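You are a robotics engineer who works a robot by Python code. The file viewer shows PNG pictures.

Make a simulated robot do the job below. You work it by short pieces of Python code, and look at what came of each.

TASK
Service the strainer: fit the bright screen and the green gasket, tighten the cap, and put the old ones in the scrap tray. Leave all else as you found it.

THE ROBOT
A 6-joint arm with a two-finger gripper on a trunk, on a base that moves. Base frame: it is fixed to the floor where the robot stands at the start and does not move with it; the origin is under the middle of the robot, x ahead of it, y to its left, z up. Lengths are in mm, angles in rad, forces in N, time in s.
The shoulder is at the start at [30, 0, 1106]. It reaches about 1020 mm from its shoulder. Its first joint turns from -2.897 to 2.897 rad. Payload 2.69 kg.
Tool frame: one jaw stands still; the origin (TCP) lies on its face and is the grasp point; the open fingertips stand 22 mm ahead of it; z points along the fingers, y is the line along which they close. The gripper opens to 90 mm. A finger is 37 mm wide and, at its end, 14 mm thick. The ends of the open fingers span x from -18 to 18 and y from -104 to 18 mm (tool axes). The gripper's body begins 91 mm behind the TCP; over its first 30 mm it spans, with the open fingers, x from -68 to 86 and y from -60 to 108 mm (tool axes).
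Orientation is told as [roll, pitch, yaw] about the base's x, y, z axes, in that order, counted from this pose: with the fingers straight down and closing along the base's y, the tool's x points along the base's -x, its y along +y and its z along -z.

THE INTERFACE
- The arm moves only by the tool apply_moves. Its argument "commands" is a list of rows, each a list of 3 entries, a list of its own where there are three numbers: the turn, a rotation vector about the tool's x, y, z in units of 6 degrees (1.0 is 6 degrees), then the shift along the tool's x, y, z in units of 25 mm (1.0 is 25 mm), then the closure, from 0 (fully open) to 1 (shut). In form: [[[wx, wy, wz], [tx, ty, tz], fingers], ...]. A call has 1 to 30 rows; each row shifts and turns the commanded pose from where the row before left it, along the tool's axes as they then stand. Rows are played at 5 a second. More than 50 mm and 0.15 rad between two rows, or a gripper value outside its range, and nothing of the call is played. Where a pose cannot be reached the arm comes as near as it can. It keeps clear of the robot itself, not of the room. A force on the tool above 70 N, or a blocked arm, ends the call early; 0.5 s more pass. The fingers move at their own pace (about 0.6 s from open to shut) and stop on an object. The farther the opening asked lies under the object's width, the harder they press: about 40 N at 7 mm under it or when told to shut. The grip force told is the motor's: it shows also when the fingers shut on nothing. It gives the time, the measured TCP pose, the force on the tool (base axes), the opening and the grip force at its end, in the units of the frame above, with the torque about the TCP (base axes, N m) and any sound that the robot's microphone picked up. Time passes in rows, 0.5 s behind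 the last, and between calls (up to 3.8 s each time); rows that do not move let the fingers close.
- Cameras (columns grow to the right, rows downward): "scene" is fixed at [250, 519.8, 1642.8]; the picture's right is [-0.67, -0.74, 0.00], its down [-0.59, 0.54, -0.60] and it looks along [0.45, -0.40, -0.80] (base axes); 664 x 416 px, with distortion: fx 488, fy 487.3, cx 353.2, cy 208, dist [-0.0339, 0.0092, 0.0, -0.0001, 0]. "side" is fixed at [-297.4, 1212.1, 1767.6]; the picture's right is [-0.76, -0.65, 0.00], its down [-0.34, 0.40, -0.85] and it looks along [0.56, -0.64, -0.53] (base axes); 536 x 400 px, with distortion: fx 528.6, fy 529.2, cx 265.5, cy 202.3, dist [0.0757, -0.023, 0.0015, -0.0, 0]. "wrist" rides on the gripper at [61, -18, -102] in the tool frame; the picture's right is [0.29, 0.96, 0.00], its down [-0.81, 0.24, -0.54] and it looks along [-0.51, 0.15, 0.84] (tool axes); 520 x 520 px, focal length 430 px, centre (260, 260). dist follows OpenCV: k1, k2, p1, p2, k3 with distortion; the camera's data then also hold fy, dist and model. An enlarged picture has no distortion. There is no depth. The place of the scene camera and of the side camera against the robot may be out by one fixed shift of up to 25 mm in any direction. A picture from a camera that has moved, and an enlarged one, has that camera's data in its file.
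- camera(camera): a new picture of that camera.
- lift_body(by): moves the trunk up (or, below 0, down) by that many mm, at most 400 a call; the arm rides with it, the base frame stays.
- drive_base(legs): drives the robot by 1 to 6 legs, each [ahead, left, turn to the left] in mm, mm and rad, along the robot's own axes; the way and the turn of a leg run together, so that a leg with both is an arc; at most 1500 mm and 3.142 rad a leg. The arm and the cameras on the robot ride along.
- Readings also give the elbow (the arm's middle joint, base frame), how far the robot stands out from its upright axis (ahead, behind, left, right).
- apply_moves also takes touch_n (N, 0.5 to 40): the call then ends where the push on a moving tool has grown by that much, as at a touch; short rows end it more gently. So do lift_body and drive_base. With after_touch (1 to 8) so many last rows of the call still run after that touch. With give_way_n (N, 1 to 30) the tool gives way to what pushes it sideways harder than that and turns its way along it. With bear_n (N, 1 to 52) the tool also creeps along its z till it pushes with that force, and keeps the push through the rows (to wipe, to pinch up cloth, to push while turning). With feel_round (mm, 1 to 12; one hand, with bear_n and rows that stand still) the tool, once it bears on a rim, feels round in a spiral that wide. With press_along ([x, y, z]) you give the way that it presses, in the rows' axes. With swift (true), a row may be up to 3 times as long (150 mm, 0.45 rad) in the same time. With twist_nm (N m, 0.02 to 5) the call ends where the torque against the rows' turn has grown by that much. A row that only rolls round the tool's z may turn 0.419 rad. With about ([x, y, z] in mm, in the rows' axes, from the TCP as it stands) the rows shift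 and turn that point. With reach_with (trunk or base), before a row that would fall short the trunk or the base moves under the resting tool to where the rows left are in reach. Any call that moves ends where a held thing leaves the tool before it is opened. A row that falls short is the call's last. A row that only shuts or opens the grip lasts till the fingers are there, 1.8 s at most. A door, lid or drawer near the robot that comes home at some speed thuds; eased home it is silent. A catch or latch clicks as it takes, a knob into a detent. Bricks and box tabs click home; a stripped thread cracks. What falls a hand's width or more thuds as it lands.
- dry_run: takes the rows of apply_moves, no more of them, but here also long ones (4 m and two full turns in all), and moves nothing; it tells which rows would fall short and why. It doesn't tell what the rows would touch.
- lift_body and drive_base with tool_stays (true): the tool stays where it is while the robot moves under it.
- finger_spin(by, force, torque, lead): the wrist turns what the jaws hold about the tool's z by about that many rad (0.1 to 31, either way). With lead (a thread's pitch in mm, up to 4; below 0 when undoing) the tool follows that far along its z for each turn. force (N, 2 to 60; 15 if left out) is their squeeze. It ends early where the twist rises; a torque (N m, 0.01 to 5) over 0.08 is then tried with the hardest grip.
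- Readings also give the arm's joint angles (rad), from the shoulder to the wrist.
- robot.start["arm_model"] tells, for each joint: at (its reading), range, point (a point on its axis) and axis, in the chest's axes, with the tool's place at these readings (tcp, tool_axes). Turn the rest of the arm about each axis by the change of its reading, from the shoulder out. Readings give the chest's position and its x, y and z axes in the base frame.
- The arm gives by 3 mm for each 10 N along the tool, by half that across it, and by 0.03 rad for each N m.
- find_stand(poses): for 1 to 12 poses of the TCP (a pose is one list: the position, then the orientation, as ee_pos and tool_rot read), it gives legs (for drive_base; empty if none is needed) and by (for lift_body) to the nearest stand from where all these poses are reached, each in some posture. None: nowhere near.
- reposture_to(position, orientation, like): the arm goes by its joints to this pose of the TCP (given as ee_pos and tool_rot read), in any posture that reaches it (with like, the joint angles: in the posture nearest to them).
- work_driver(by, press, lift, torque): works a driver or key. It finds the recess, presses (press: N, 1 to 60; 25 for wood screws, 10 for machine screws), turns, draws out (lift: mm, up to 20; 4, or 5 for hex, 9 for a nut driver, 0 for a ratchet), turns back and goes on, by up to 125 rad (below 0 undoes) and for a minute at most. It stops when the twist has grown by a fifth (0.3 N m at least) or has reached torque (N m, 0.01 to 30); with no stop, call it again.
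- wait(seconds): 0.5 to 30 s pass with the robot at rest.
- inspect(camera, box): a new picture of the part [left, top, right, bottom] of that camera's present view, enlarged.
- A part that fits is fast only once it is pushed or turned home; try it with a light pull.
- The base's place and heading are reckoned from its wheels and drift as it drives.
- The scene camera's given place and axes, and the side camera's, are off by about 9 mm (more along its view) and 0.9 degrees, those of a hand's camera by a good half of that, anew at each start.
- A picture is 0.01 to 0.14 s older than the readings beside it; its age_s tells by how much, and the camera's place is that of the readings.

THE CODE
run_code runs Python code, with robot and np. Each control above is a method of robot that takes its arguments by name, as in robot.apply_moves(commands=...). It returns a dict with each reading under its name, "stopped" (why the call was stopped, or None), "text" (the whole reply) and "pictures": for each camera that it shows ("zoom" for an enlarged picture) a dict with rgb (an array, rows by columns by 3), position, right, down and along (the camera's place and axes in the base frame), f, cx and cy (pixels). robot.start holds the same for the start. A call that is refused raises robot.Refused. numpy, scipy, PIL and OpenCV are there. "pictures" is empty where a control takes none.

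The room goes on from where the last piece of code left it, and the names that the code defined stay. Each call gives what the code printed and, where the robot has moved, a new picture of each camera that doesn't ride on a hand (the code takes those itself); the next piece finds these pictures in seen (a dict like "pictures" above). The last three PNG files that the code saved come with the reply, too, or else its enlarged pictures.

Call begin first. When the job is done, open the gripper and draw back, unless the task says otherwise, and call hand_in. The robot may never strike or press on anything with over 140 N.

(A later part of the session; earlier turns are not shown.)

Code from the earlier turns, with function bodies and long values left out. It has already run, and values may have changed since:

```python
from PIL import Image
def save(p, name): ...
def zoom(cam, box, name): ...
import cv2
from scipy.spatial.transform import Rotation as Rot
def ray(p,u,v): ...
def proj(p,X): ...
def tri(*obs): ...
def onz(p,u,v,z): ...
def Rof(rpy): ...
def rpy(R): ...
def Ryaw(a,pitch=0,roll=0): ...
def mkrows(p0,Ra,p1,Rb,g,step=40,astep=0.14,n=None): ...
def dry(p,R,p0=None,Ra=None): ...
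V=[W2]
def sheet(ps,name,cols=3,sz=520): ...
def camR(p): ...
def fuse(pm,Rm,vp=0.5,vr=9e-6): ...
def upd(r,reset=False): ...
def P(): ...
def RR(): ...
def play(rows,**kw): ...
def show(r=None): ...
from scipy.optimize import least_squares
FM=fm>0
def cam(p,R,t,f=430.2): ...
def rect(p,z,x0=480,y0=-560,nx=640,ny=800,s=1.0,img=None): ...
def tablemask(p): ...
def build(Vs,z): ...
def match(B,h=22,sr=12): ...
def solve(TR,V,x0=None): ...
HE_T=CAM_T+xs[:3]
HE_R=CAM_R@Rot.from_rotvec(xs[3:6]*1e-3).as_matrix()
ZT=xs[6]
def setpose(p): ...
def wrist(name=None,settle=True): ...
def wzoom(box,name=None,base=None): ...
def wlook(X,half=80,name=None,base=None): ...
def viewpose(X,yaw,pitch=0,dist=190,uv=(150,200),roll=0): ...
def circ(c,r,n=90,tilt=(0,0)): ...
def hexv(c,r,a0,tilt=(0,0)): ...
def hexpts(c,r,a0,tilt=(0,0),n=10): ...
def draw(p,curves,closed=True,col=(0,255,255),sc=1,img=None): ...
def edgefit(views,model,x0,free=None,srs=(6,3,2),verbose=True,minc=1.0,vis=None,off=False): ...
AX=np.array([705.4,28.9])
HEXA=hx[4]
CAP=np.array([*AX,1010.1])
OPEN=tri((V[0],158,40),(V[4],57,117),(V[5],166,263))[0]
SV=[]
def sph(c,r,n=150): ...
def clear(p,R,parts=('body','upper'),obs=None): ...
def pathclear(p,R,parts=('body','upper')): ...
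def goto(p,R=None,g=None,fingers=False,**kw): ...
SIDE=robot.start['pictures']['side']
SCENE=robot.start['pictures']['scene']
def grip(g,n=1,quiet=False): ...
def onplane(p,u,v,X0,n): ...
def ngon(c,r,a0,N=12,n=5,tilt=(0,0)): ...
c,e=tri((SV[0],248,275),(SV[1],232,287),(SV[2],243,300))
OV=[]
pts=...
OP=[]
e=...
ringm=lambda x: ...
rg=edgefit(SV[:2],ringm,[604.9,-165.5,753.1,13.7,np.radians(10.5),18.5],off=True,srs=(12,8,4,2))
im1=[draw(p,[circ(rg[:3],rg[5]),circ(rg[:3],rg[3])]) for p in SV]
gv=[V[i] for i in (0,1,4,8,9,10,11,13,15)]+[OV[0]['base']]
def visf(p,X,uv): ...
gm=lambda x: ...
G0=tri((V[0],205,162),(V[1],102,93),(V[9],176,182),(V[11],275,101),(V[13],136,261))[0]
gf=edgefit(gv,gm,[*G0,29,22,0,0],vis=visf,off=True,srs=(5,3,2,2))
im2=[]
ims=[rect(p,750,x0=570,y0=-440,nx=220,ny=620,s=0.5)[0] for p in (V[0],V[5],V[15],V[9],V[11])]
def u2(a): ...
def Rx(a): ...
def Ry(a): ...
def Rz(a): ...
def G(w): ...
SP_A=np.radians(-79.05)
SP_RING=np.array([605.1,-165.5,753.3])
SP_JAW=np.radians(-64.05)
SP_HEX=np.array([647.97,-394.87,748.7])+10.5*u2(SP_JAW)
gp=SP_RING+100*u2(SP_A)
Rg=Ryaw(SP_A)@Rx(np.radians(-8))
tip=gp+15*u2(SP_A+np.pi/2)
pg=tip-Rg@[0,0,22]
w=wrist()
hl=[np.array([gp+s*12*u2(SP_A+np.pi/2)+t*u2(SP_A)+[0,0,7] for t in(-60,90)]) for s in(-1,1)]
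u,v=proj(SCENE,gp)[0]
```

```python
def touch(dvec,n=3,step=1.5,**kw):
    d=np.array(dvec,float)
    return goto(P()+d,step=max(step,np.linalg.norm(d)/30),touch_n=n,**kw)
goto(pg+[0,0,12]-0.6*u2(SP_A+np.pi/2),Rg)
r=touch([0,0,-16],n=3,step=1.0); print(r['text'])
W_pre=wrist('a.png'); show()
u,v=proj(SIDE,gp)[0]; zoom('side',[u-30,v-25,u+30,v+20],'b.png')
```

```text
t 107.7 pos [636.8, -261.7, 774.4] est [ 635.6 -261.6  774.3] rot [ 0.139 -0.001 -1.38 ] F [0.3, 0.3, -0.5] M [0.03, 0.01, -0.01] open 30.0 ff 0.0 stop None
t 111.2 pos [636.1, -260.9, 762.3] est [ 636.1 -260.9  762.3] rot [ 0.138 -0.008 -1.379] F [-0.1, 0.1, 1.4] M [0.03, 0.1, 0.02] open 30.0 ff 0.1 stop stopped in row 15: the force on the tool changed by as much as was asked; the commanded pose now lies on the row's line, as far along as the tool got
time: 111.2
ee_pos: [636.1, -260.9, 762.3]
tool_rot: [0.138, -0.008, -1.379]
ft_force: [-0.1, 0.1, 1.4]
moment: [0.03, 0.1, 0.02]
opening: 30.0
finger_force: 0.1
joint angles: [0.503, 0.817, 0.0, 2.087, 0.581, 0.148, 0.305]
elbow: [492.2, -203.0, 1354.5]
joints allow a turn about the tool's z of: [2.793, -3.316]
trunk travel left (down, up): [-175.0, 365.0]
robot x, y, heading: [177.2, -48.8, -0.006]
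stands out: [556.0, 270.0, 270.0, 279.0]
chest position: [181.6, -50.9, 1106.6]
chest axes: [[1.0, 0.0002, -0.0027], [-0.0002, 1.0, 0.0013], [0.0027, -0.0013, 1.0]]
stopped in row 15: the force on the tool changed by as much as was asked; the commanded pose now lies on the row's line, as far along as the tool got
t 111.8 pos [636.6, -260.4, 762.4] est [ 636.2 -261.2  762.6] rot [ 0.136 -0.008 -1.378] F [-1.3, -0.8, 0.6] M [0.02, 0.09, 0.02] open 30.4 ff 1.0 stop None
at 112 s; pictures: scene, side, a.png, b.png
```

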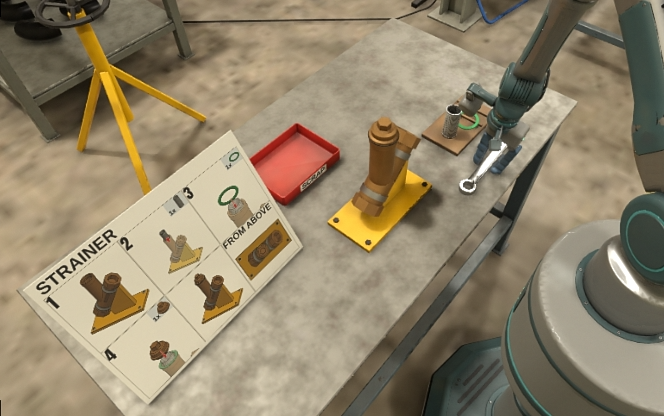

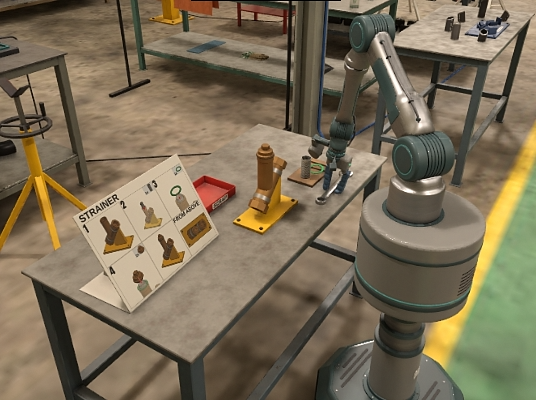

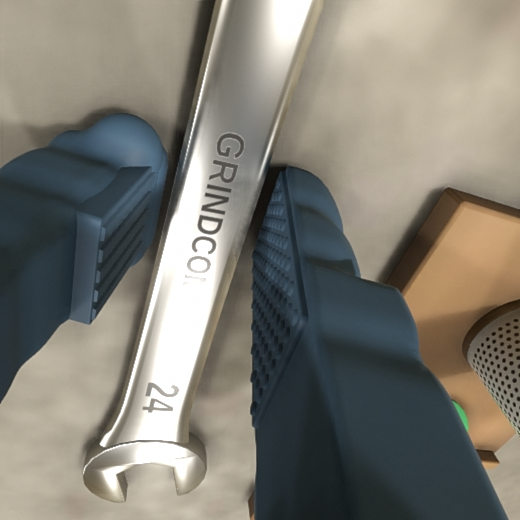

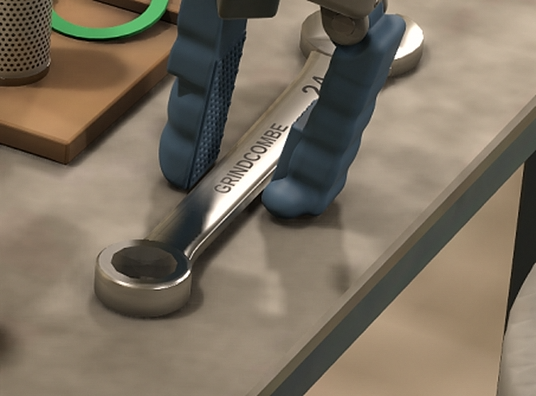

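```python
dz=list(RR().T@np.array([0,0,-0.4])/25)
r=play([[[0,0,0],dz,G(26)],[[0,0,0],dz,G(24)],[[0,0,0],dz,G(22)],[[0,0,0],[0,0,0],G(19)],[[0,0,0],[0,0,0],G(15)],[[0,0,0],[0,0,0],1.0],[[0,0,0],[0,0,0],1.0]]); show()
W_g=wrist()
goto(P()+[0,0,15],step=3)
upd(robot.wait(seconds=1)); show()
W_l=wrist()
sheet([W_g,W_l],'a.png',cols=2)
u,v=proj(SIDE,gp)[0]; zoom('side',[u-35,v-30,u+35,v+25],'b.png')
```

```text
t 114.2 pos [637.0, -261.9, 762.0] est [ 636.4 -261.4  761.5] rot [ 0.137 -0.007 -1.379] F [-1.4, -0.5, 2.3] M [0.04, -0.02, 0.01] open 23.3 ff 39.5 stop None
t 116.2 pos [635.9, -260.0, 776.7] est [ 636.4 -261.1  776.9] rot [ 0.139 -0.006 -1.379] F [0.2, 1.0, -2.7] M [0.11, -0.02, 0.03] open 23.3 ff 39.0 stop None
t 117.2 pos [636.2, -260.1, 777.0] est [ 636.4 -260.9  776.9] rot [ 0.14  -0.006 -1.379] F [0.6, 0.0, -3.3] M [0.08, -0.02, 0.0] open 23.3 ff 39.4 stop None
at 118 s; pictures: scene, side, a.png, b.png
```

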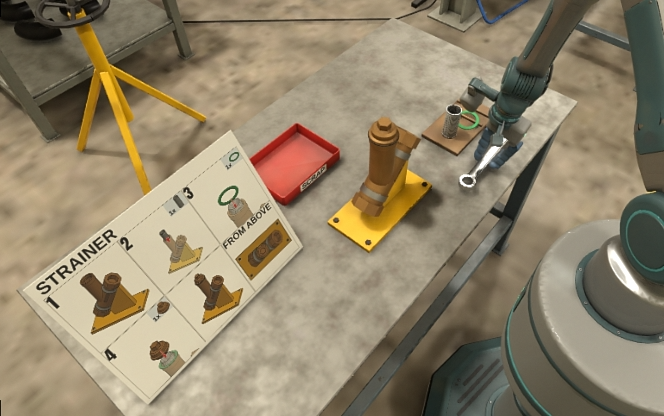

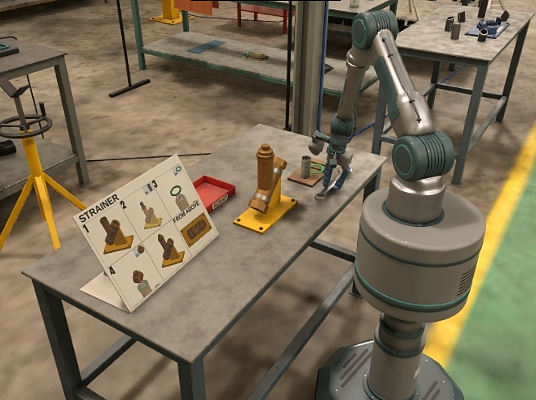

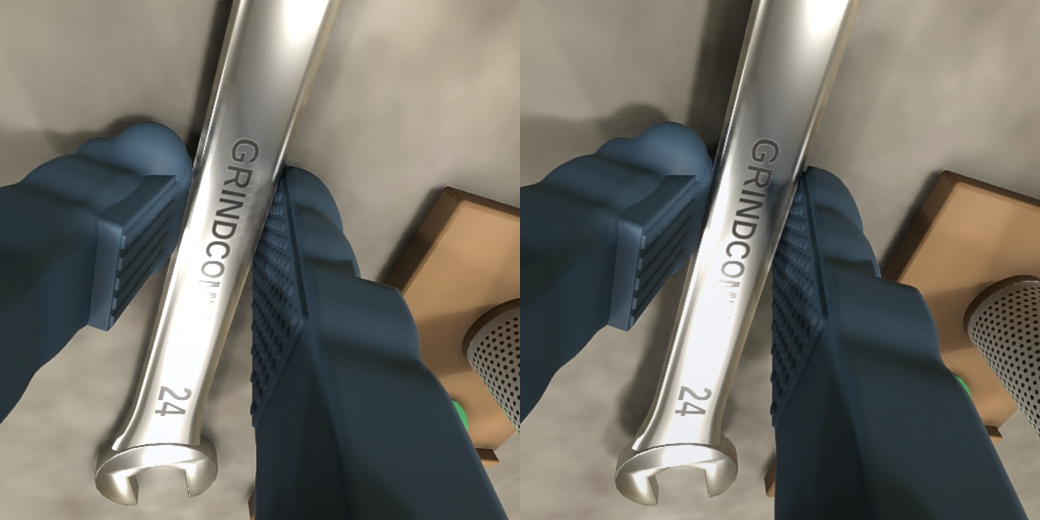

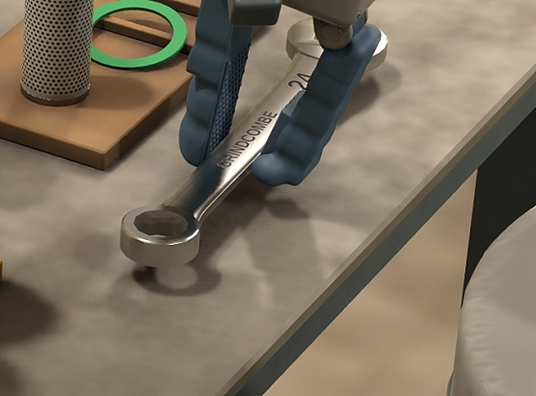

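```python
pG,RG=W_g['tcp'].copy(),W_g['R'].copy()
zz=wzoom([85,390,215,520],'a.png')
def tc(p):
    q=dict(p); q.update(position=HE_T,right=HE_R[:,0],down=HE_R[:,1],along=HE_R[:,2]); return q
OPm=np.array(OP)[[0,1,3,4]]; OPm[:,2]=748.7
L=(OPm+3.2*u2(SP_A+np.pi/2)-pG)@RG
print(proj(tc(zz),L))
Image.fromarray(draw(tc(zz),[L],closed=False,sc=2,col=(255,0,0))).save('a.png')
L0=(OPm-W_pre['tcp'])@W_pre['R']
Image.fromarray(draw(tc(W_pre),[L0],closed=False,sc=8,col=(255,0,0))[390*8:,75*8:215*8]).save('b.png')
```

```text
[[174.002 457.999]
 [142.187 342.035]
 [370.215 314.586]
 [389.568 429.326]]
at 118 s; pictures: a.png, b.png
```

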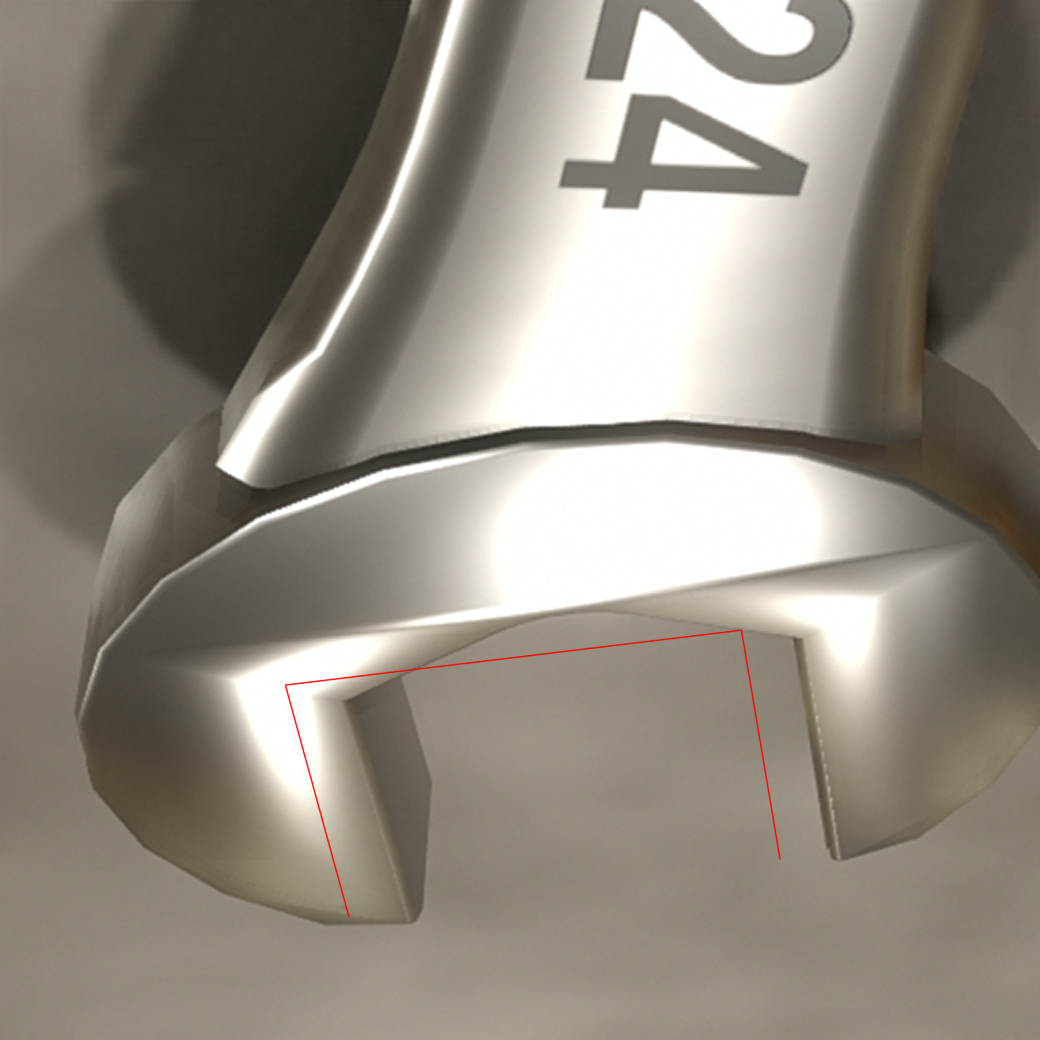

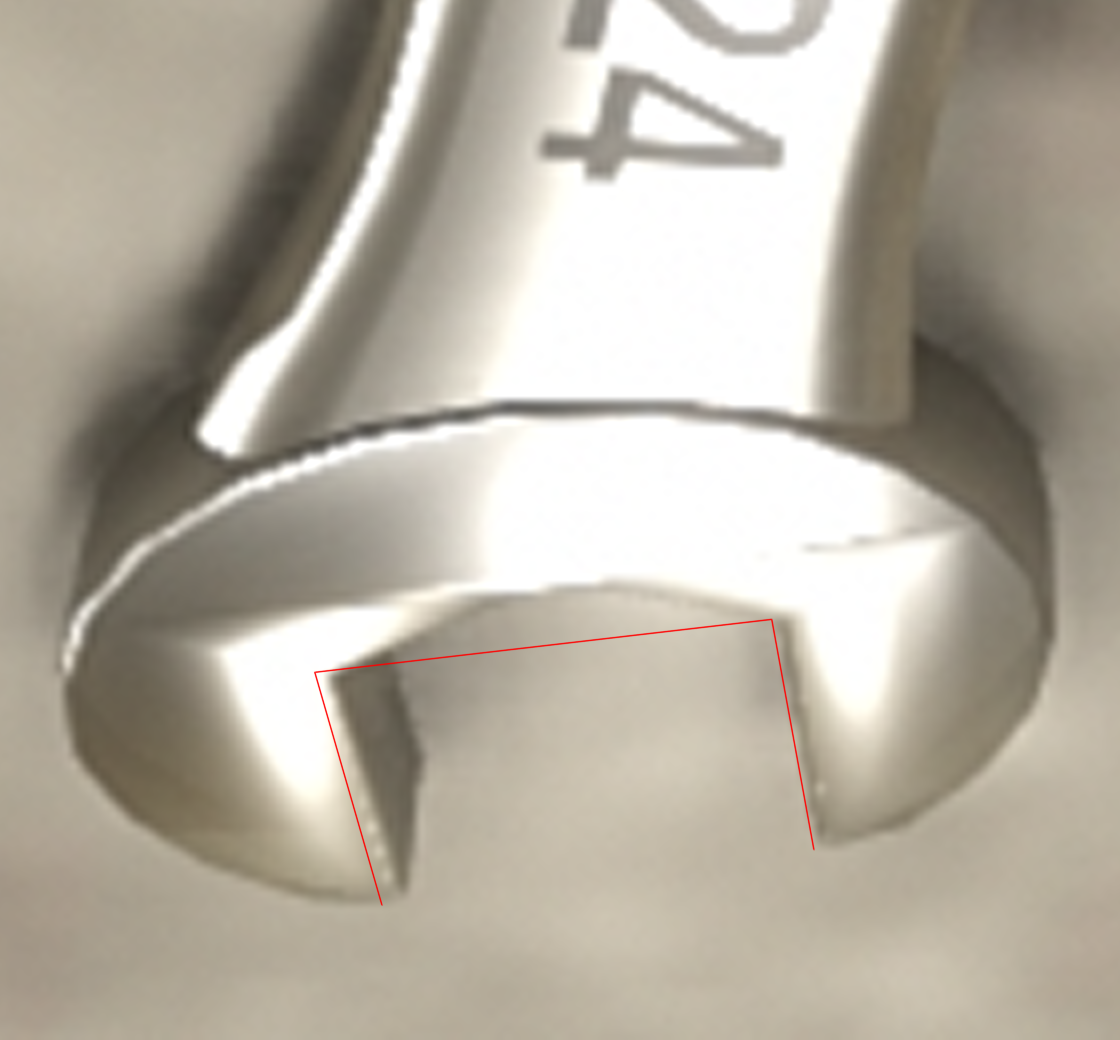

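```python
# spanner frame: origin = hex seat centre on top face, x = jaw direction, z up
RS0=Rz(SP_JAW); SM=(OPm-SP_HEX)@RS0; print(SM)
def fitspanner(z,uv,Tp,TR_):
    def res(x):
        R=TR_@Rot.from_rotvec(x[3:]).as_matrix(); t=Tp+TR_@x[:3]
        return np.r_[(proj(tc(z),t+SM@R.T)-np.array(uv)).ravel()/2.5, x[0]/3,x[1]/5,x[2]/0.7,x[3]/0.04,x[4]/0.01,x[5]/0.03]
    s=least_squares(res,np.zeros(6)); print(s.x,s.fun[:8]*2.5)
    return Tp+TR_@s.x[:3],TR_@Rot.from_rotvec(s.x[3:]).as_matrix()
ST_p,ST_R=fitspanner(zz,[(206,460.5),(172.5,350.5),(400,319),(419,429.5)],RG.T@(SP_HEX+3.2*u2(SP_A+np.pi/2)-pG),RG.T@Rz(SP_JAW+0.02))
print(ST_p, np.degrees(Rot.from_matrix(RG@ST_R).as_euler('xyz')))
def spose(X,jaw):
    R=Rz(jaw)@ST_R.T; return np.array(X)-R@ST_p,R
for j in (HEXA-np.pi/3,HEXA,HEXA+np.pi/3):
    p,R=spose([*AX,1006.5],j); print(np.degrees(j),p,rpy(R),clear(p,R,('body','upper','fix','mov')))
for uv in [(231,130),(18,291),(303,250),(148,403)]: print(uv,onz(SCENE,*uv,1000),onz(SCENE,*uv,745))
print(tri((SCENE,231,130),(SIDE,178,154)),tri((SCENE,303,250),(SIDE,219,236)))
```

```text
[[ 15.905 -12.75    0.   ]
 [-10.482 -12.478   0.   ]
 [-10.526  12.477   0.   ]
 [ 15.67   12.771   0.   ]]
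[ 1.614  3.24   0.098 -0.007  0.007 -0.005] [ 0.02   1.29   0.601 -1.406 -1.079 -0.598  0.366  0.685]
[-144.006   -6.635   13.255] [ -0.409   0.418 -63.179]
-81.92099072845019 [ 729.429  171.118 1018.917] [ 0.148 -0.012 -1.706] (94.3, 'leg', 'fix')
-21.9209907284502 [ 594.25   120.819 1018.917] [ 0.148 -0.012 -0.659] (94.3, 'leg', 'fix')
38.07900927154979 [ 570.221  -21.399 1018.917] [ 0.148 -0.012  0.388] (94.2, 'pipe', 'mov')
(231, 130) [ 898.157  243.748 1000.   ] [1155.282  134.238  745.   ]
(18, 291) [ 826.458  667.595 1000.   ] [1055.14   726.226  745.   ]
(303, 250) [ 599.83   308.579 1000.   ] [738.608 224.788 745.   ]
(148, 403) [ 552.353  599.768 1000.   ] [672.298 631.491 745.   ]
(array([ 889.61 ,  251.594, 1014.946]), [5.33, 5.33]) (array([737.264, 233.89 , 760.346]), [7.82, 7.82])
at 118 s; pictures: none, as the robot has not moved
```

```python
goto([620,-261,900],step=25)
goto([600,-200,1075],step=30)
J0=HEXA
p,R=spose(np.array([*AX,1006.5])-34*u2(J0),J0)
goto([p[0],p[1],1075],R,step=30,astep=0.08)
goto(p+[0,0,25],R,step=15)
w=wrist()
zz2=wzoom([70,340,250,520],'a.png')
Image.fromarray(draw(zz2,[hexv(CAP,12.8,HEXA),hexv(CAP-[0,0,14],13.86,HEXA),(ST_p+SM@ST_R.T)@RR().T+P()],sc=2,col=(255,0,0))).save('a.png')
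zoom('side',[225,115,305,185],'b.png')
```

```text
t 119.2 pos [619.4, -262.2, 900.3] est [ 619.8 -261.5  900.1] rot [ 0.139 -0.004 -1.38 ] F [0.2, 0.0, -2.7] M [0.09, -0.02, -0.03] open 23.3 ff 39.1 stop None
t 121.3 pos [599.4, -198.5, 1071.6] est [ 599.4 -198.5 1071.6] rot [ 0.139 -0.004 -1.38 ] F [0.3, 0.4, -3.6] M [0.09, -0.02, 0.0] open 23.3 ff 38.7 stop None
t 124.8 pos [563.2, 132.9, 1078.9] est [ 563.2  132.9 1078.9] rot [ 0.145 -0.011 -0.661] F [-0.5, -0.8, -2.8] M [0.05, 0.05, 0.0] open 23.3 ff 38.9 stop None
t 126.0 pos [562.2, 134.2, 1044.1] est [ 562.4  133.9 1044. ] rot [ 0.148 -0.013 -0.657] F [0.6, -0.5, -2.6] M [0.06, 0.04, -0.04] open 23.3 ff 39.0 stop None
at 127 s; pictures: scene, side, a.png, b.png
```

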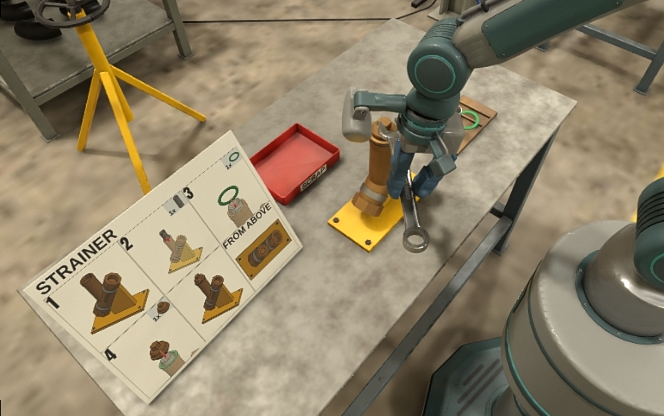

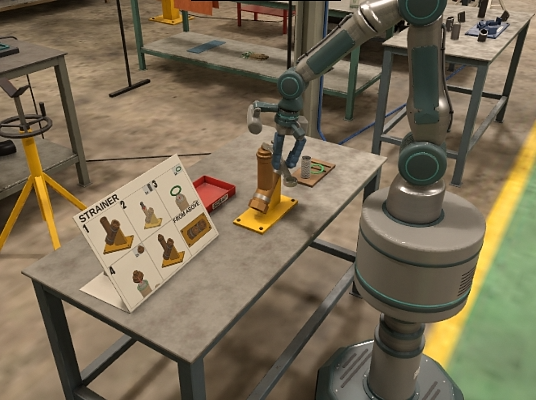

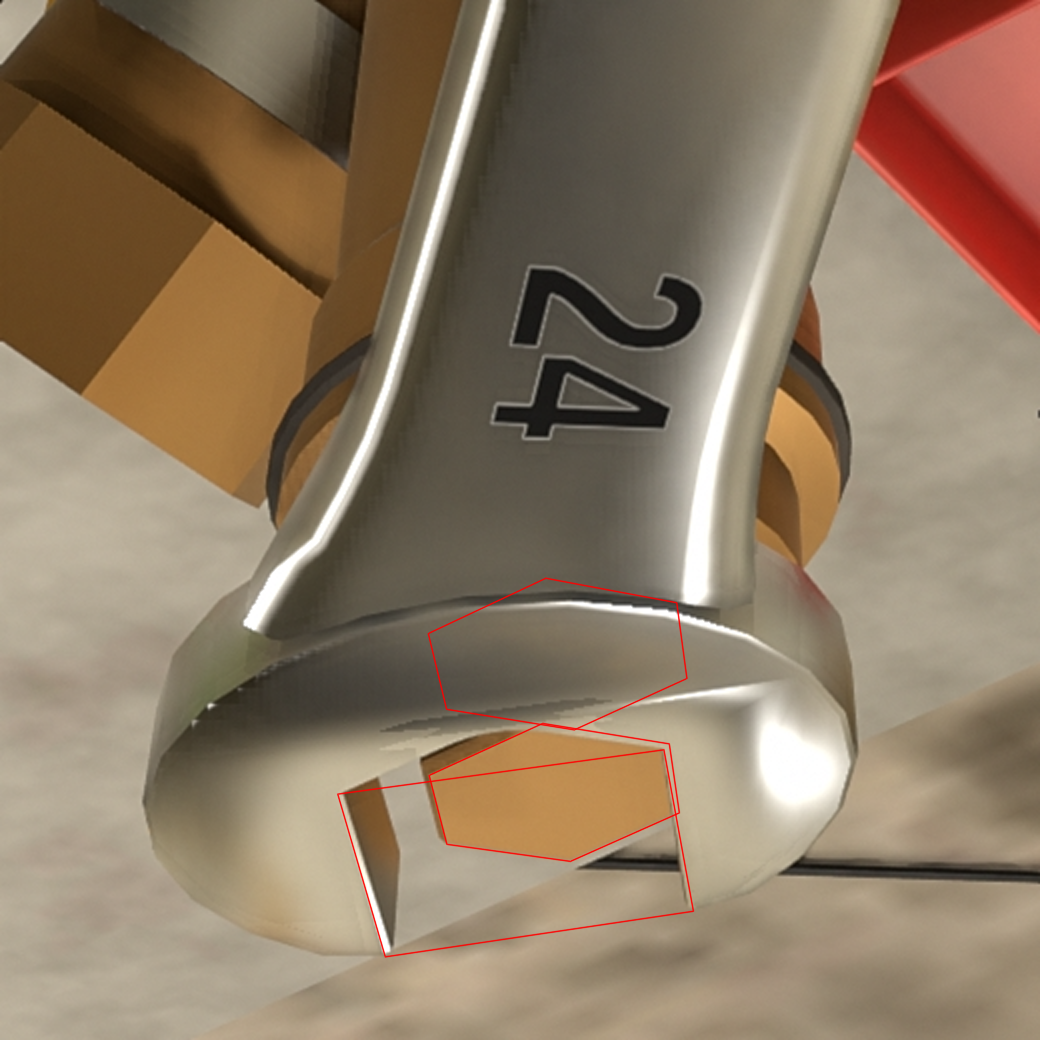

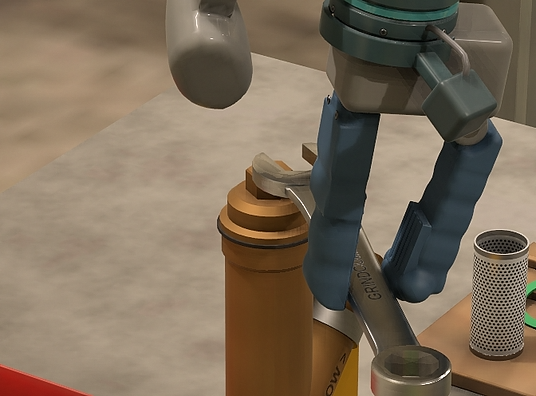

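```python
def spview(name,hexa,box=[70,365,225,520],cap=None):
    cap=CAP if cap is None else cap
    w=wrist(); z=wzoom(box,name)
    Image.fromarray(draw(z,[hexv(cap,12.8,hexa),(ST_p+SM@ST_R.T)@RR().T+P()],sc=2,col=(255,0,0))).save(name); return z
goto(p,R,step=5,touch_n=4)
z=spview('a.png',HEXA)
zoom('side',[245,130,295,170],'b.png')
print(P()+RR()@ST_p, np.degrees(Rot.from_matrix(RR()@ST_R).as_euler('xyz')))
```

```text
t 128.2 pos [563.7, 132.4, 1017.3] est [ 563.   133.2 1018.5] rot [ 0.148 -0.012 -0.659] F [-0.6, -0.2, -1.3] M [-0.04, -0.17, -0.04] open 23.3 ff 38.8 stop None
[ 674.274   41.291 1005.983] [  0.015  -0.044 -21.872]
at 129 s; pictures: scene, side, a.png, b.png
```

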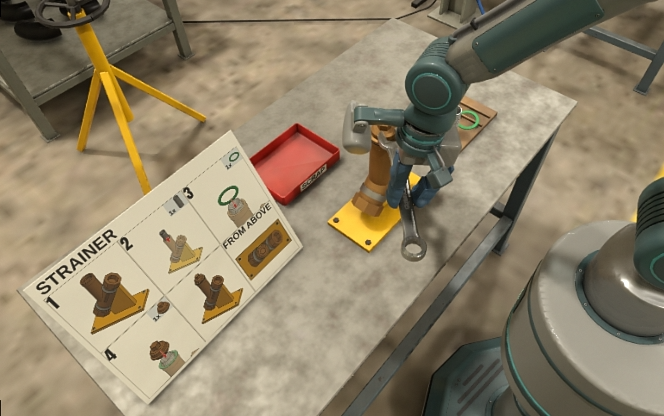

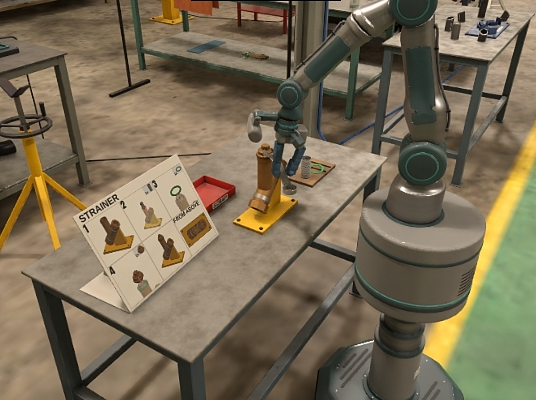

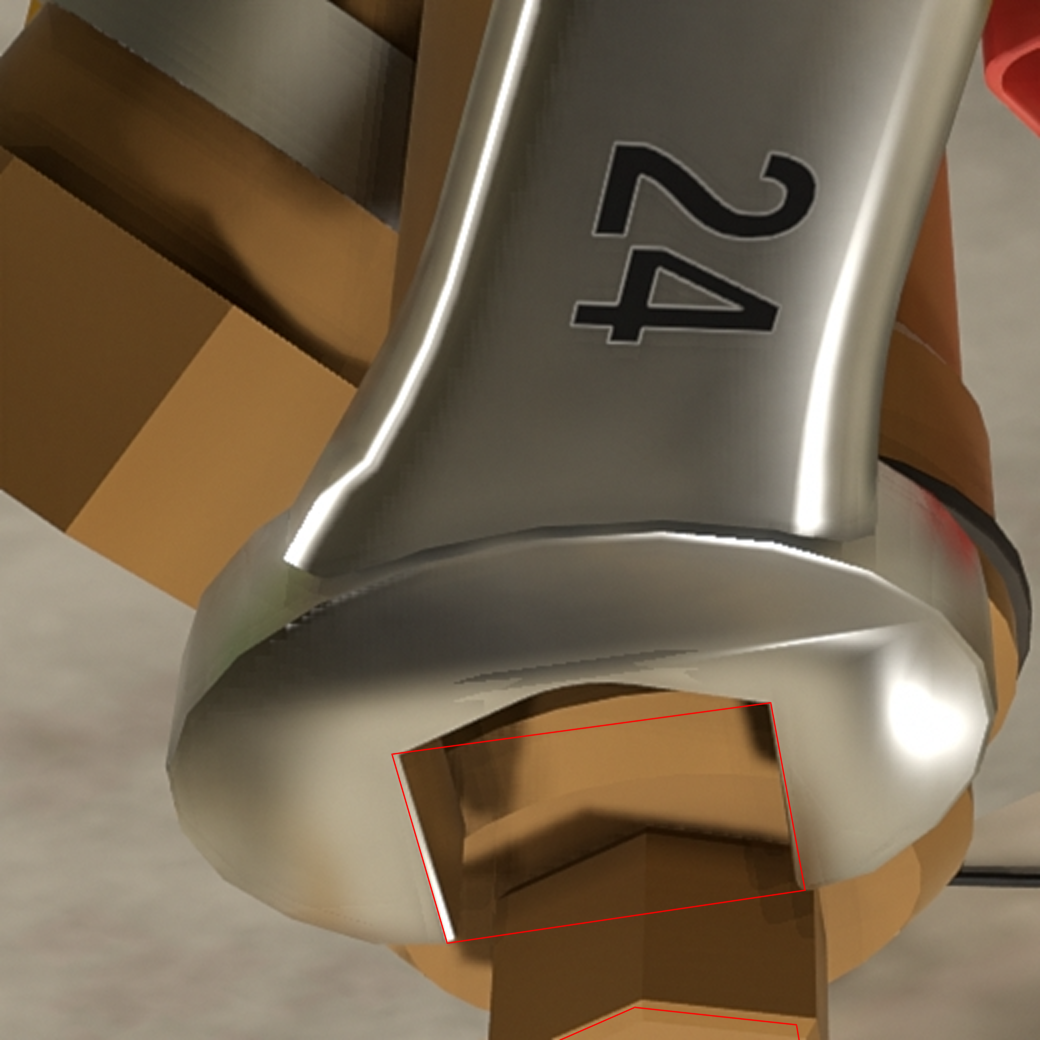

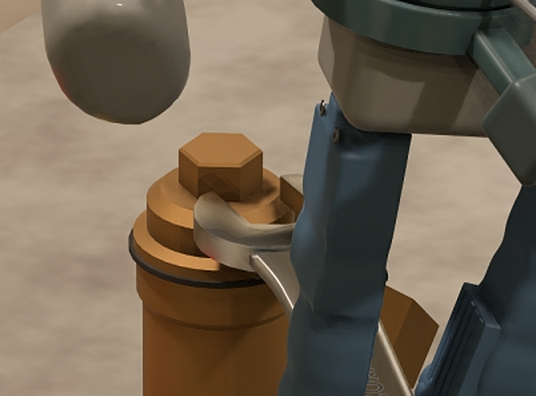

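```python
ZS=1008.2
p,R=spose(np.array([*AX,ZS])-34*u2(J0),J0); goto(p,R)
p,R=spose(np.array([*AX,ZS])-26*u2(J0),J0); goto(p,R,step=2,touch_n=3)
z=spview('a.png',HEXA,box=[90,390,220,520])
```

```text
t 129.3 pos [562.5, 133.6, 1019.0] est [ 562.7  133.5 1020.3] rot [ 0.148 -0.012 -0.659] F [0.4, -0.8, -3.0] M [0.09, 0.05, -0.02] open 23.3 ff 39.0 stop None
t 130.7 pos [568.7, 131.0, 1018.3] est [ 569.9  130.6 1020.2] rot [ 0.148 -0.012 -0.659] F [0.1, -0.3, -3.6] M [0.05, 0.07, 0.0] open 23.3 ff 39.8 stop None
at 131 s; pictures: scene, side, a.png
```

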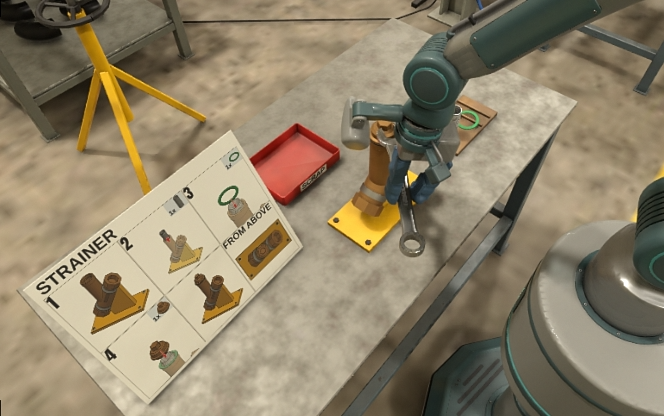

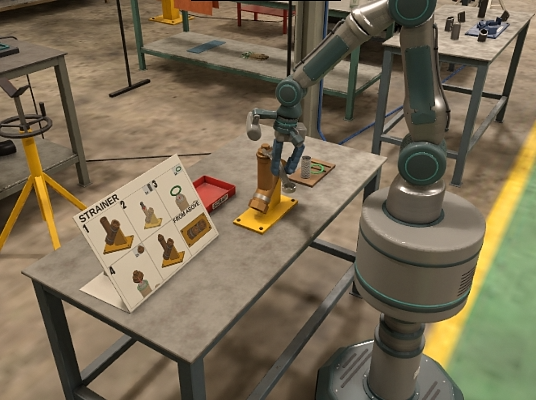

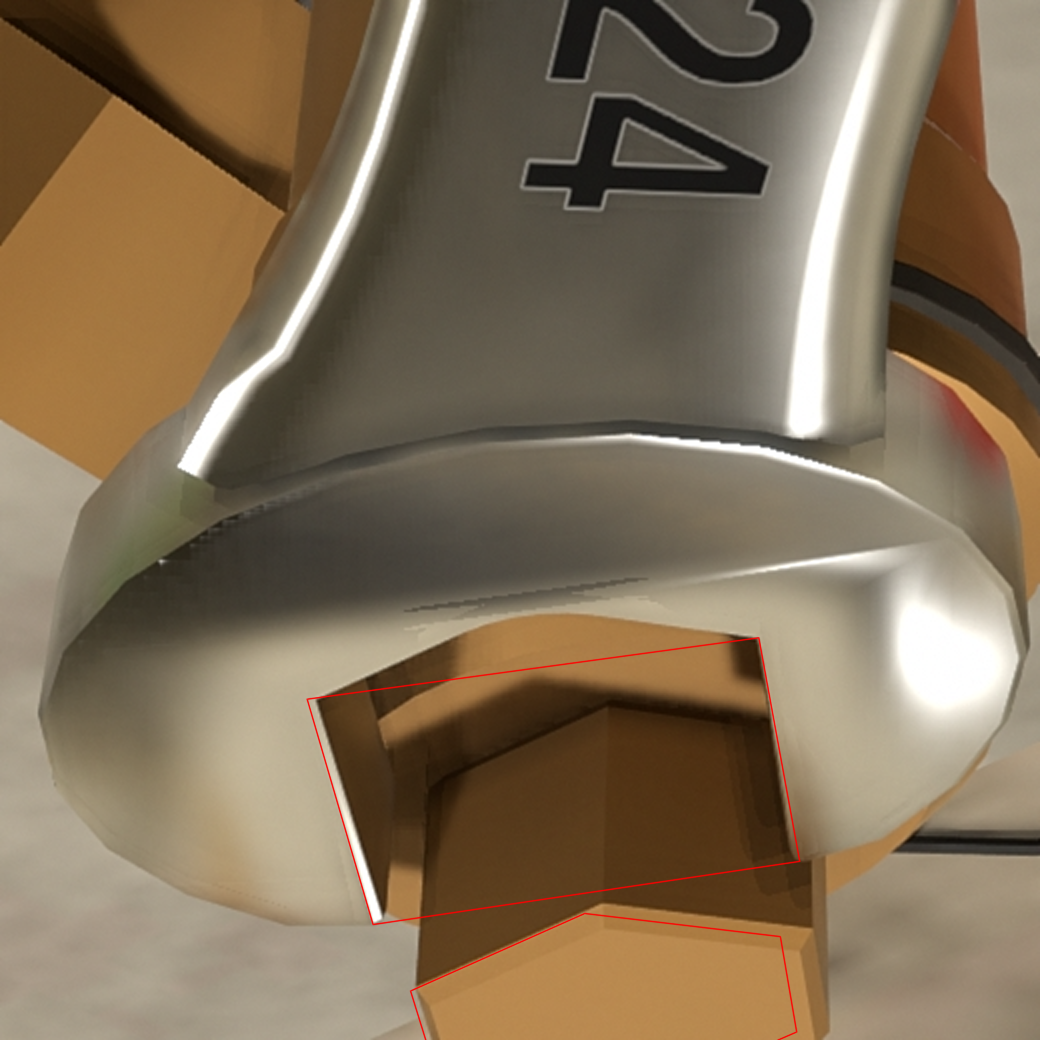

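```python
def h(q): return (np.array(q,float)+0.5)/2-0.5
Rj=Rz(J0)
hv=np.array([(onz(z,*h(q),1010.1)-CAP)@Rj for q in [(434,1007),(603,929),(800,951)]]); print(hv)
hv2=np.array([(onz(z,*h(q),1009.1)-CAP)@Rj for q in [(416,987),(603,904),(813,927)]]); print(hv2)
zs=(P()+RR()@ST_p)[2]
sv=np.array([(onz(z,*h(q),zs)-CAP)@Rj for q in [(381,918),(316,699),(758,638),(797,860)]]); print(sv)
print('hex y',hv[:,1].mean(),hv2[:,1].mean(),'jaw y',sv[:,1].mean())
dy=(hv[:,1].mean()+hv2[:,1].mean())/2-sv[:,1].mean()
goto(P()+dy*u2(J0+np.pi/2))
r=touch(26*u2(J0),n=4,step=1.0)
z=spview('a.png',HEXA,box=[90,390,220,520])
print((P()+RR()@ST_p-CAP)@Rj)
zoom('side',[245,130,295,170],'b.png')
```

```text
[[ -3.88  -10.012   0.   ]
 [-10.516   0.856   0.   ]
 [ -4.132  12.135   0.   ]]
[[ -4.581 -11.056  -1.   ]
 [-11.484   0.935  -1.   ]
 [ -4.8    13.004  -1.   ]]
[[-11.034 -12.302  -2.278]
 [-36.663 -12.122  -2.278]
 [-36.776  12.326  -2.278]
 [-10.797  12.509  -2.278]]
hex y 0.9928059940597892 0.9608893167992338 jaw y 0.10267747158541818
t 131.6 pos [570.6, 131.6, 1019.4] est [ 570.2  131.4 1020.1] rot [ 0.148 -0.011 -0.66 ] F [-0.6, 0.3, -3.5] M [0.07, 0.06, -0.05] open 23.3 ff 39.5 stop None
t 137.2 pos [596.1, 120.6, 1018.2] est [ 594.6  121.5 1019.8] rot [ 0.148 -0.011 -0.66 ] F [-1.1, -0.3, -2.4] M [0.07, 0.06, -0.05] open 23.3 ff 38.9 stop None
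[ 0.304  0.716 -2.883]
at 138 s; pictures: scene, side, a.png, b.png
```

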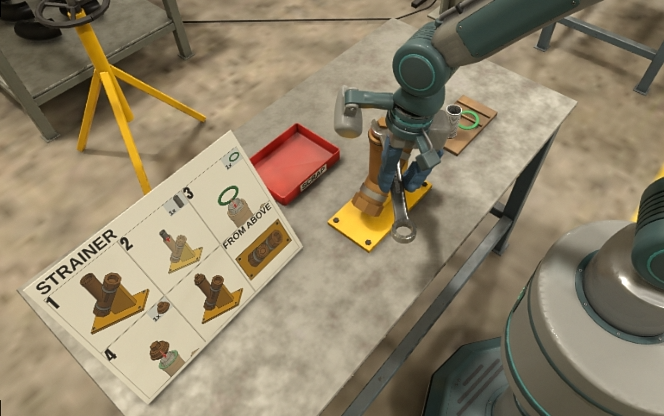

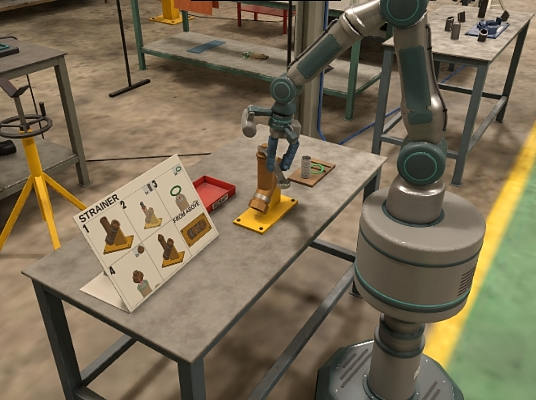

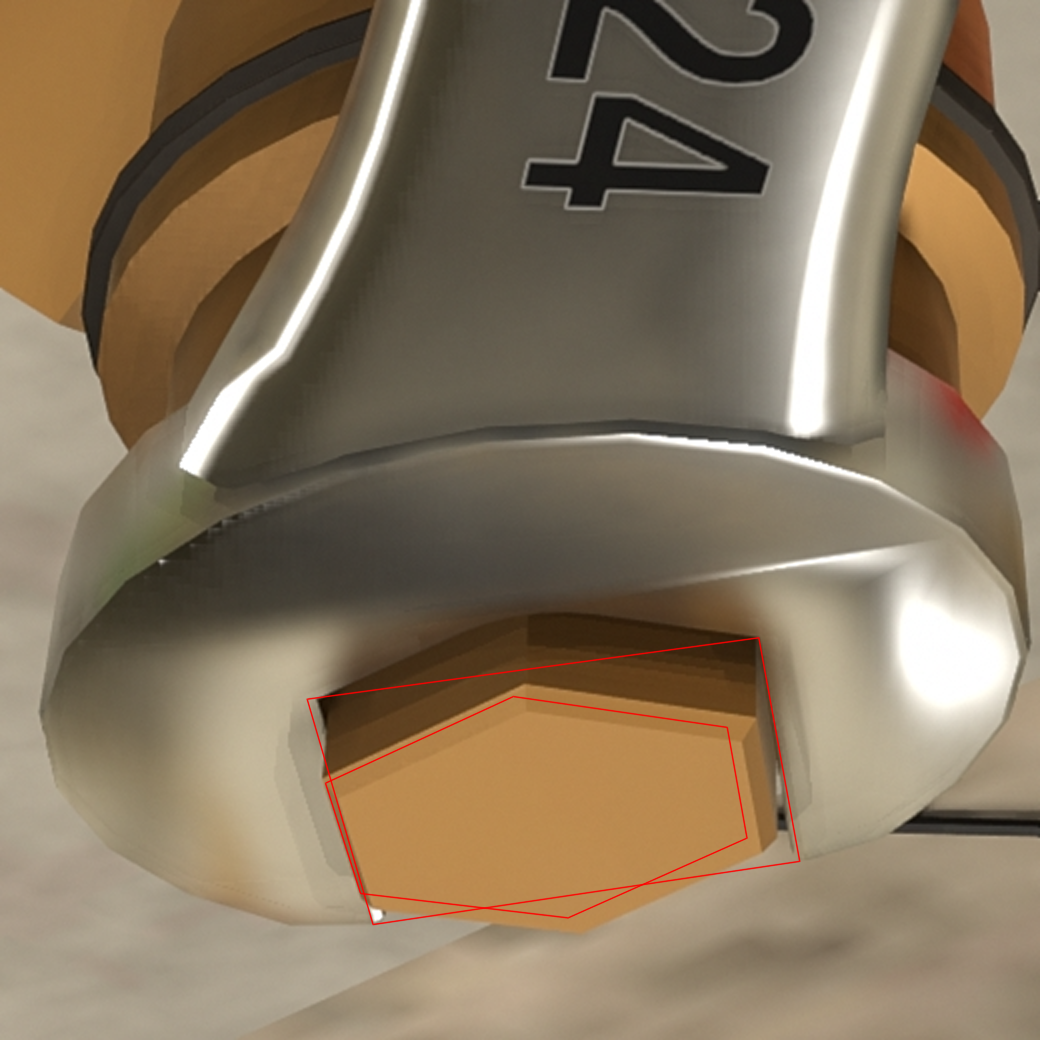

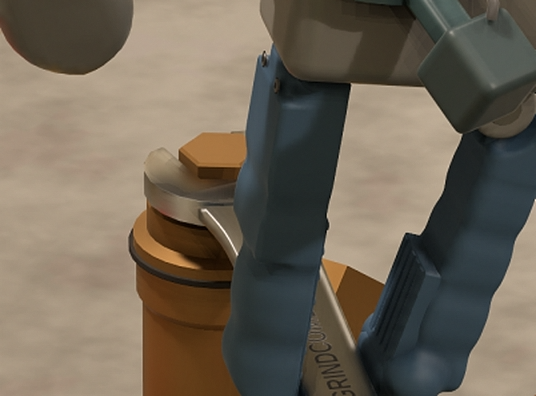

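```python
def arcrows(c_t,ax_t,dang,n,g=1.0,lift=0.0):
    Rd=Rot.from_rotvec(ax_t*dang).as_matrix(); t=c_t-Rd@c_t+ax_t*lift
    return [[list(map(float,ax_t*dang/np.radians(6))),list(map(float,t/25)),g]]*n
def torque(r):
    F=np.array(r['ft_force']);M=np.array(r['moment']); d=(np.array(r['ee_pos'])-CAP)/1000
    return (np.cross(d,F)+M)[2]
r=touch(2.0*u2(J0),n=3,step=0.5)
c_t=ST_p+ST_R@[-0.8,0,0]; ax_t=ST_R[:,2].copy()
LOG=[]; tot=0
for i in range(14):
    r=play(arcrows(c_t,ax_t,np.radians(0.5),3)+[[[0,0,0],[0,0,0],1.0]]*2); tot+=1.5
    F=np.array(r['ft_force']); Rm=Rof(r['tool_rot']); jaw=np.degrees(np.arctan2(*(Rm@ST_R)[1::-1,0]))
    print(tot,'T',round(torque(r),2),'F',F,'M',r['moment'],'jaw',round(jaw,1),'open',r['opening'],r['stopped'],[l for l in r['text'].split('\n') if 'sound' in l])
    LOG.append((tot,torque(r)))
    if r['stopped'] or np.linalg.norm(F)>30: break
z=spview('a.png',HEXA,box=[70,370,220,520])
```

```text
t 139.0 pos [595.6, 121.1, 1019.1] est [ 595.6  121.1 1019.1] rot [ 0.148 -0.01  -0.663] F [-1.6, -0.2, -3.5] M [0.09, 0.07, -0.09] open 23.3 ff 38.7 stop stopped in row 4: the force on the tool changed by as much as was asked; the commanded pose now lies on the row's line, as far along as the tool got
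1.5 T -0.07 F [-0.7  0.1 -4.1] M [0.14, 0.14, -0.12] jaw -20.7 open 23.3 None []
3.0 T -0.55 F [ 0.9  3.3 -4. ] M [0.35, 0.17, -0.09] jaw -19.6 open 23.3 None []
4.5 T -0.57 F [ 0.6  1.6 -2.3] M [0.03, 0.03, -0.33] jaw -18.1 open 23.3 None []
6.0 T -0.38 F [ 0.   2.2 -2.6] M [0.18, 0.07, -0.12] jaw -16.5 open 23.3 None []
7.5 T -0.47 F [-2.9  3.3 -3. ] M [0.02, -0.05, -0.3] jaw -14.8 open 23.3 None []
9.0 T -0.55 F [-2.3  4.  -1.5] M [0.04, -0.02, -0.23] jaw -13.6 open 23.3 None []
10.5 T -0.43 F [-0.1  2.1 -2.8] M [0.16, 0.08, -0.17] jaw -11.9 open 23.3 None []
12.0 T -0.5 F [-2.2  2.4 -2.8] M [0.18, 0.12, -0.35] jaw -10.6 open 23.3 None []
13.5 T -0.44 F [-2.1  3.5 -3.2] M [0.21, 0.1, -0.13] jaw -9.1 open 23.3 None []
15.0 T -0.18 F [-3.4  0.9 -3.3] M [0.21, 0.19, -0.27] jaw -7.7 open 23.3 None []
16.5 T -0.43 F [-5.3  4.1 -2.8] M [0.22, 0.09, -0.19] jaw -6.0 open 23.3 None []
18.0 T -0.3 F [-4.8  2.6 -3. ] M [0.23, 0.08, -0.22] jaw -4.7 open 23.3 None []
19.5 T -0.24 F [-5.5  2.2 -2.9] M [0.06, 0.08, -0.23] jaw -3.0 open 23.3 None []
21.0 T -0.39 F [-5.8  3.3 -1.9] M [0.2, 0.02, -0.22] jaw -1.8 open 23.3 None []
at 155 s; pictures: scene, side, a.png
```

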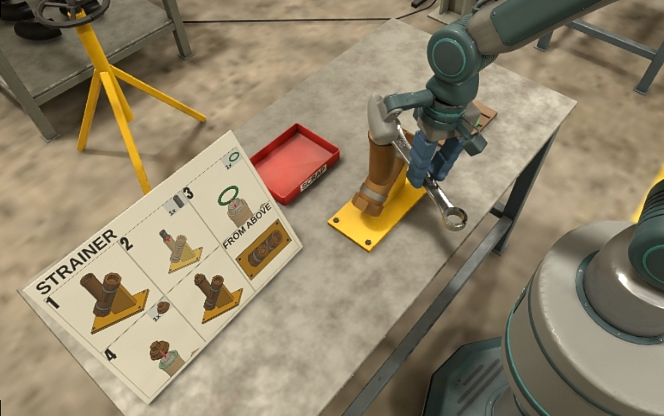

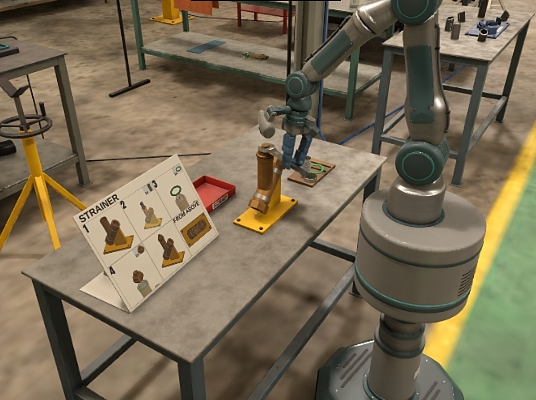

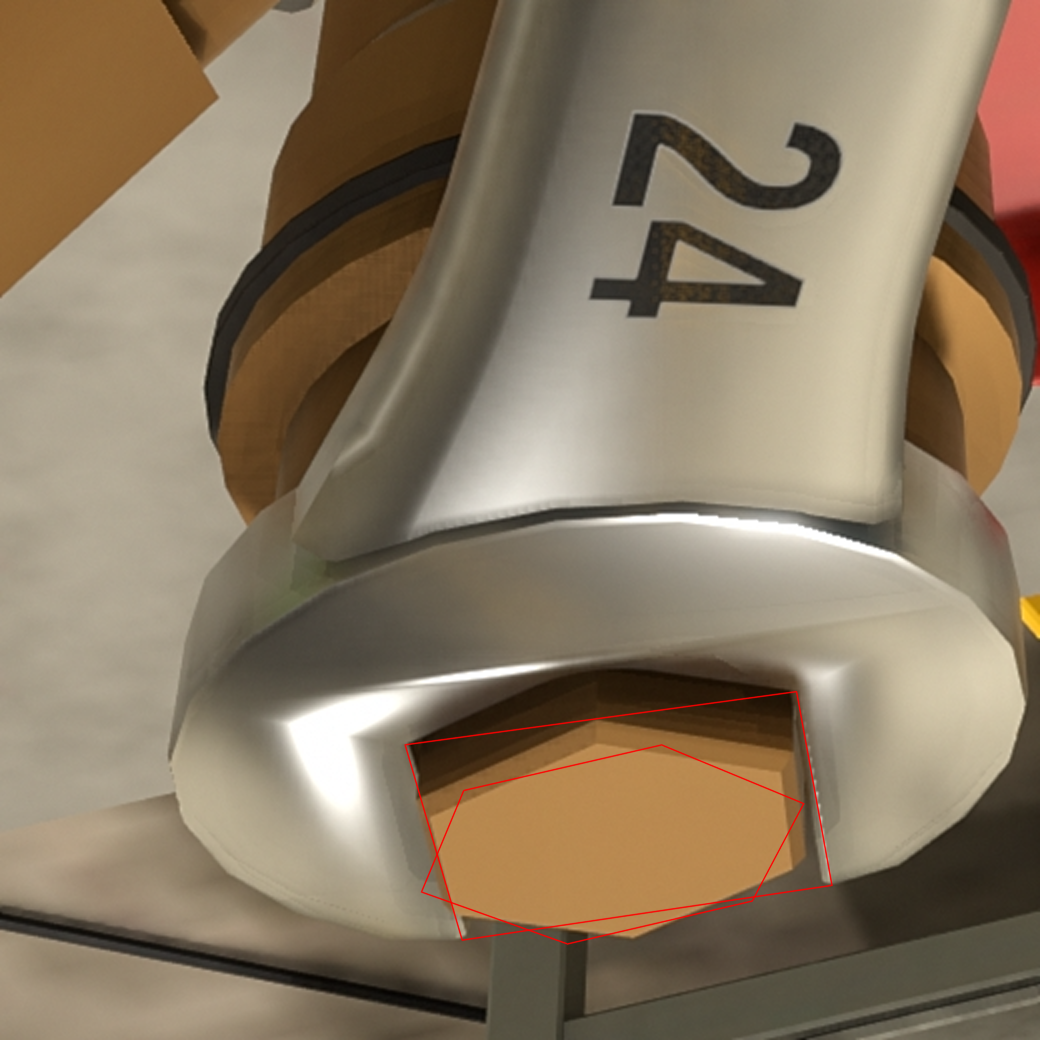

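```python
def jawang(R=None):
    R=RR() if R is None else R
    return np.arctan2(*(R@ST_R)[1::-1,0])
goto(P()-0.8*u2(jawang()),quiet=True)
for i in range(10):
    r=play(arcrows(c_t,ax_t,np.radians(0.9),5)+[[[0,0,0],[0,0,0],1.0]]*2); tot+=4.5
    F=np.array(r['ft_force'])
    print(tot,'T',round(torque(r),2),'F',F,'M',r['moment'],'jaw',round(np.degrees(jawang()),1),'open',r['opening'],r['stopped'],[l for l in r['text'].split('\n') if 'sound' in l])
    LOG.append((tot,torque(r)))
    if r['stopped'] or np.linalg.norm(F)>25: break
z=spview('a.png',jawang(),box=[70,370,220,520]); print(r['text'])
```

```text
25.5 T -0.31 F [-3.9  2.  -2.8] M [0.21, 0.1, -0.18] jaw 3.0 open 23.3 None []
30.0 T -0.2 F [-4.8  1.  -3.2] M [0.17, 0.13, -0.18] jaw 7.5 open 23.3 None []
34.5 T -0.15 F [-2.8  0.1 -2.9] M [0.17, 0.14, -0.18] jaw 12.0 open 23.3 None []
39.0 T -0.28 F [-4.3  1.  -2.3] M [0.17, 0.15, -0.15] jaw 16.5 open 23.3 None []
43.5 T 0.02 F [-1.1 -1.6 -3. ] M [0.14, 0.17, -0.2] jaw 21.0 open 23.3 None []
48.0 T -0.12 F [-2.4 -0.7 -1.7] M [0.1, 0.17, -0.18] jaw 25.5 open 23.3 None []
52.5 T 0.01 F [-3.1 -1.7 -2.9] M [0.04, 0.06, -0.14] jaw 30.0 open 23.3 None []
57.0 T 0.06 F [-1.5 -2.5 -3. ] M [0.09, 0.12, -0.22] jaw 34.5 open 23.3 None []
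61.5 T -0.09 F [-1.7 -1.3 -2.9] M [0.06, 0.16, -0.18] jaw 39.0 open 23.3 None []
66.0 T -0.09 F [-0.2 -1.4 -3. ] M [0.05, 0.0, -0.26] jaw 43.5 open 23.3 None []
time: 171.1
ee_pos: [574.8, -31.6, 1018.3]
tool_rot: [0.145, -0.022, 0.48]
ft_force: [-0.2, -1.4, -3.0]
mean force: [0.12, -0.3, -2.42]
moment: [0.05, 0.0, -0.26]
opening: 23.3
finger_force: 38.7
joint angles: [0.042, 0.134, 0.0, 2.262, 0.188, 0.806, -0.658]
elbow: [300.3, -53.4, 1504.3]
joints allow a turn about the tool's z of: [3.665, -2.269]
trunk travel left (down, up): [-175.0, 365.0]
robot x, y, heading: [177.2, -48.8, -0.006]
stands out: [464.0, 270.0, 270.0, 270.0]
chest position: [180.1, -48.7, 1106.0]
chest axes: [[1.0, 0.0001, -0.0021], [-0.0001, 1.0, 0.0003], [0.0021, -0.0003, 1.0]]
at 172 s; pictures: scene, side, a.png
```

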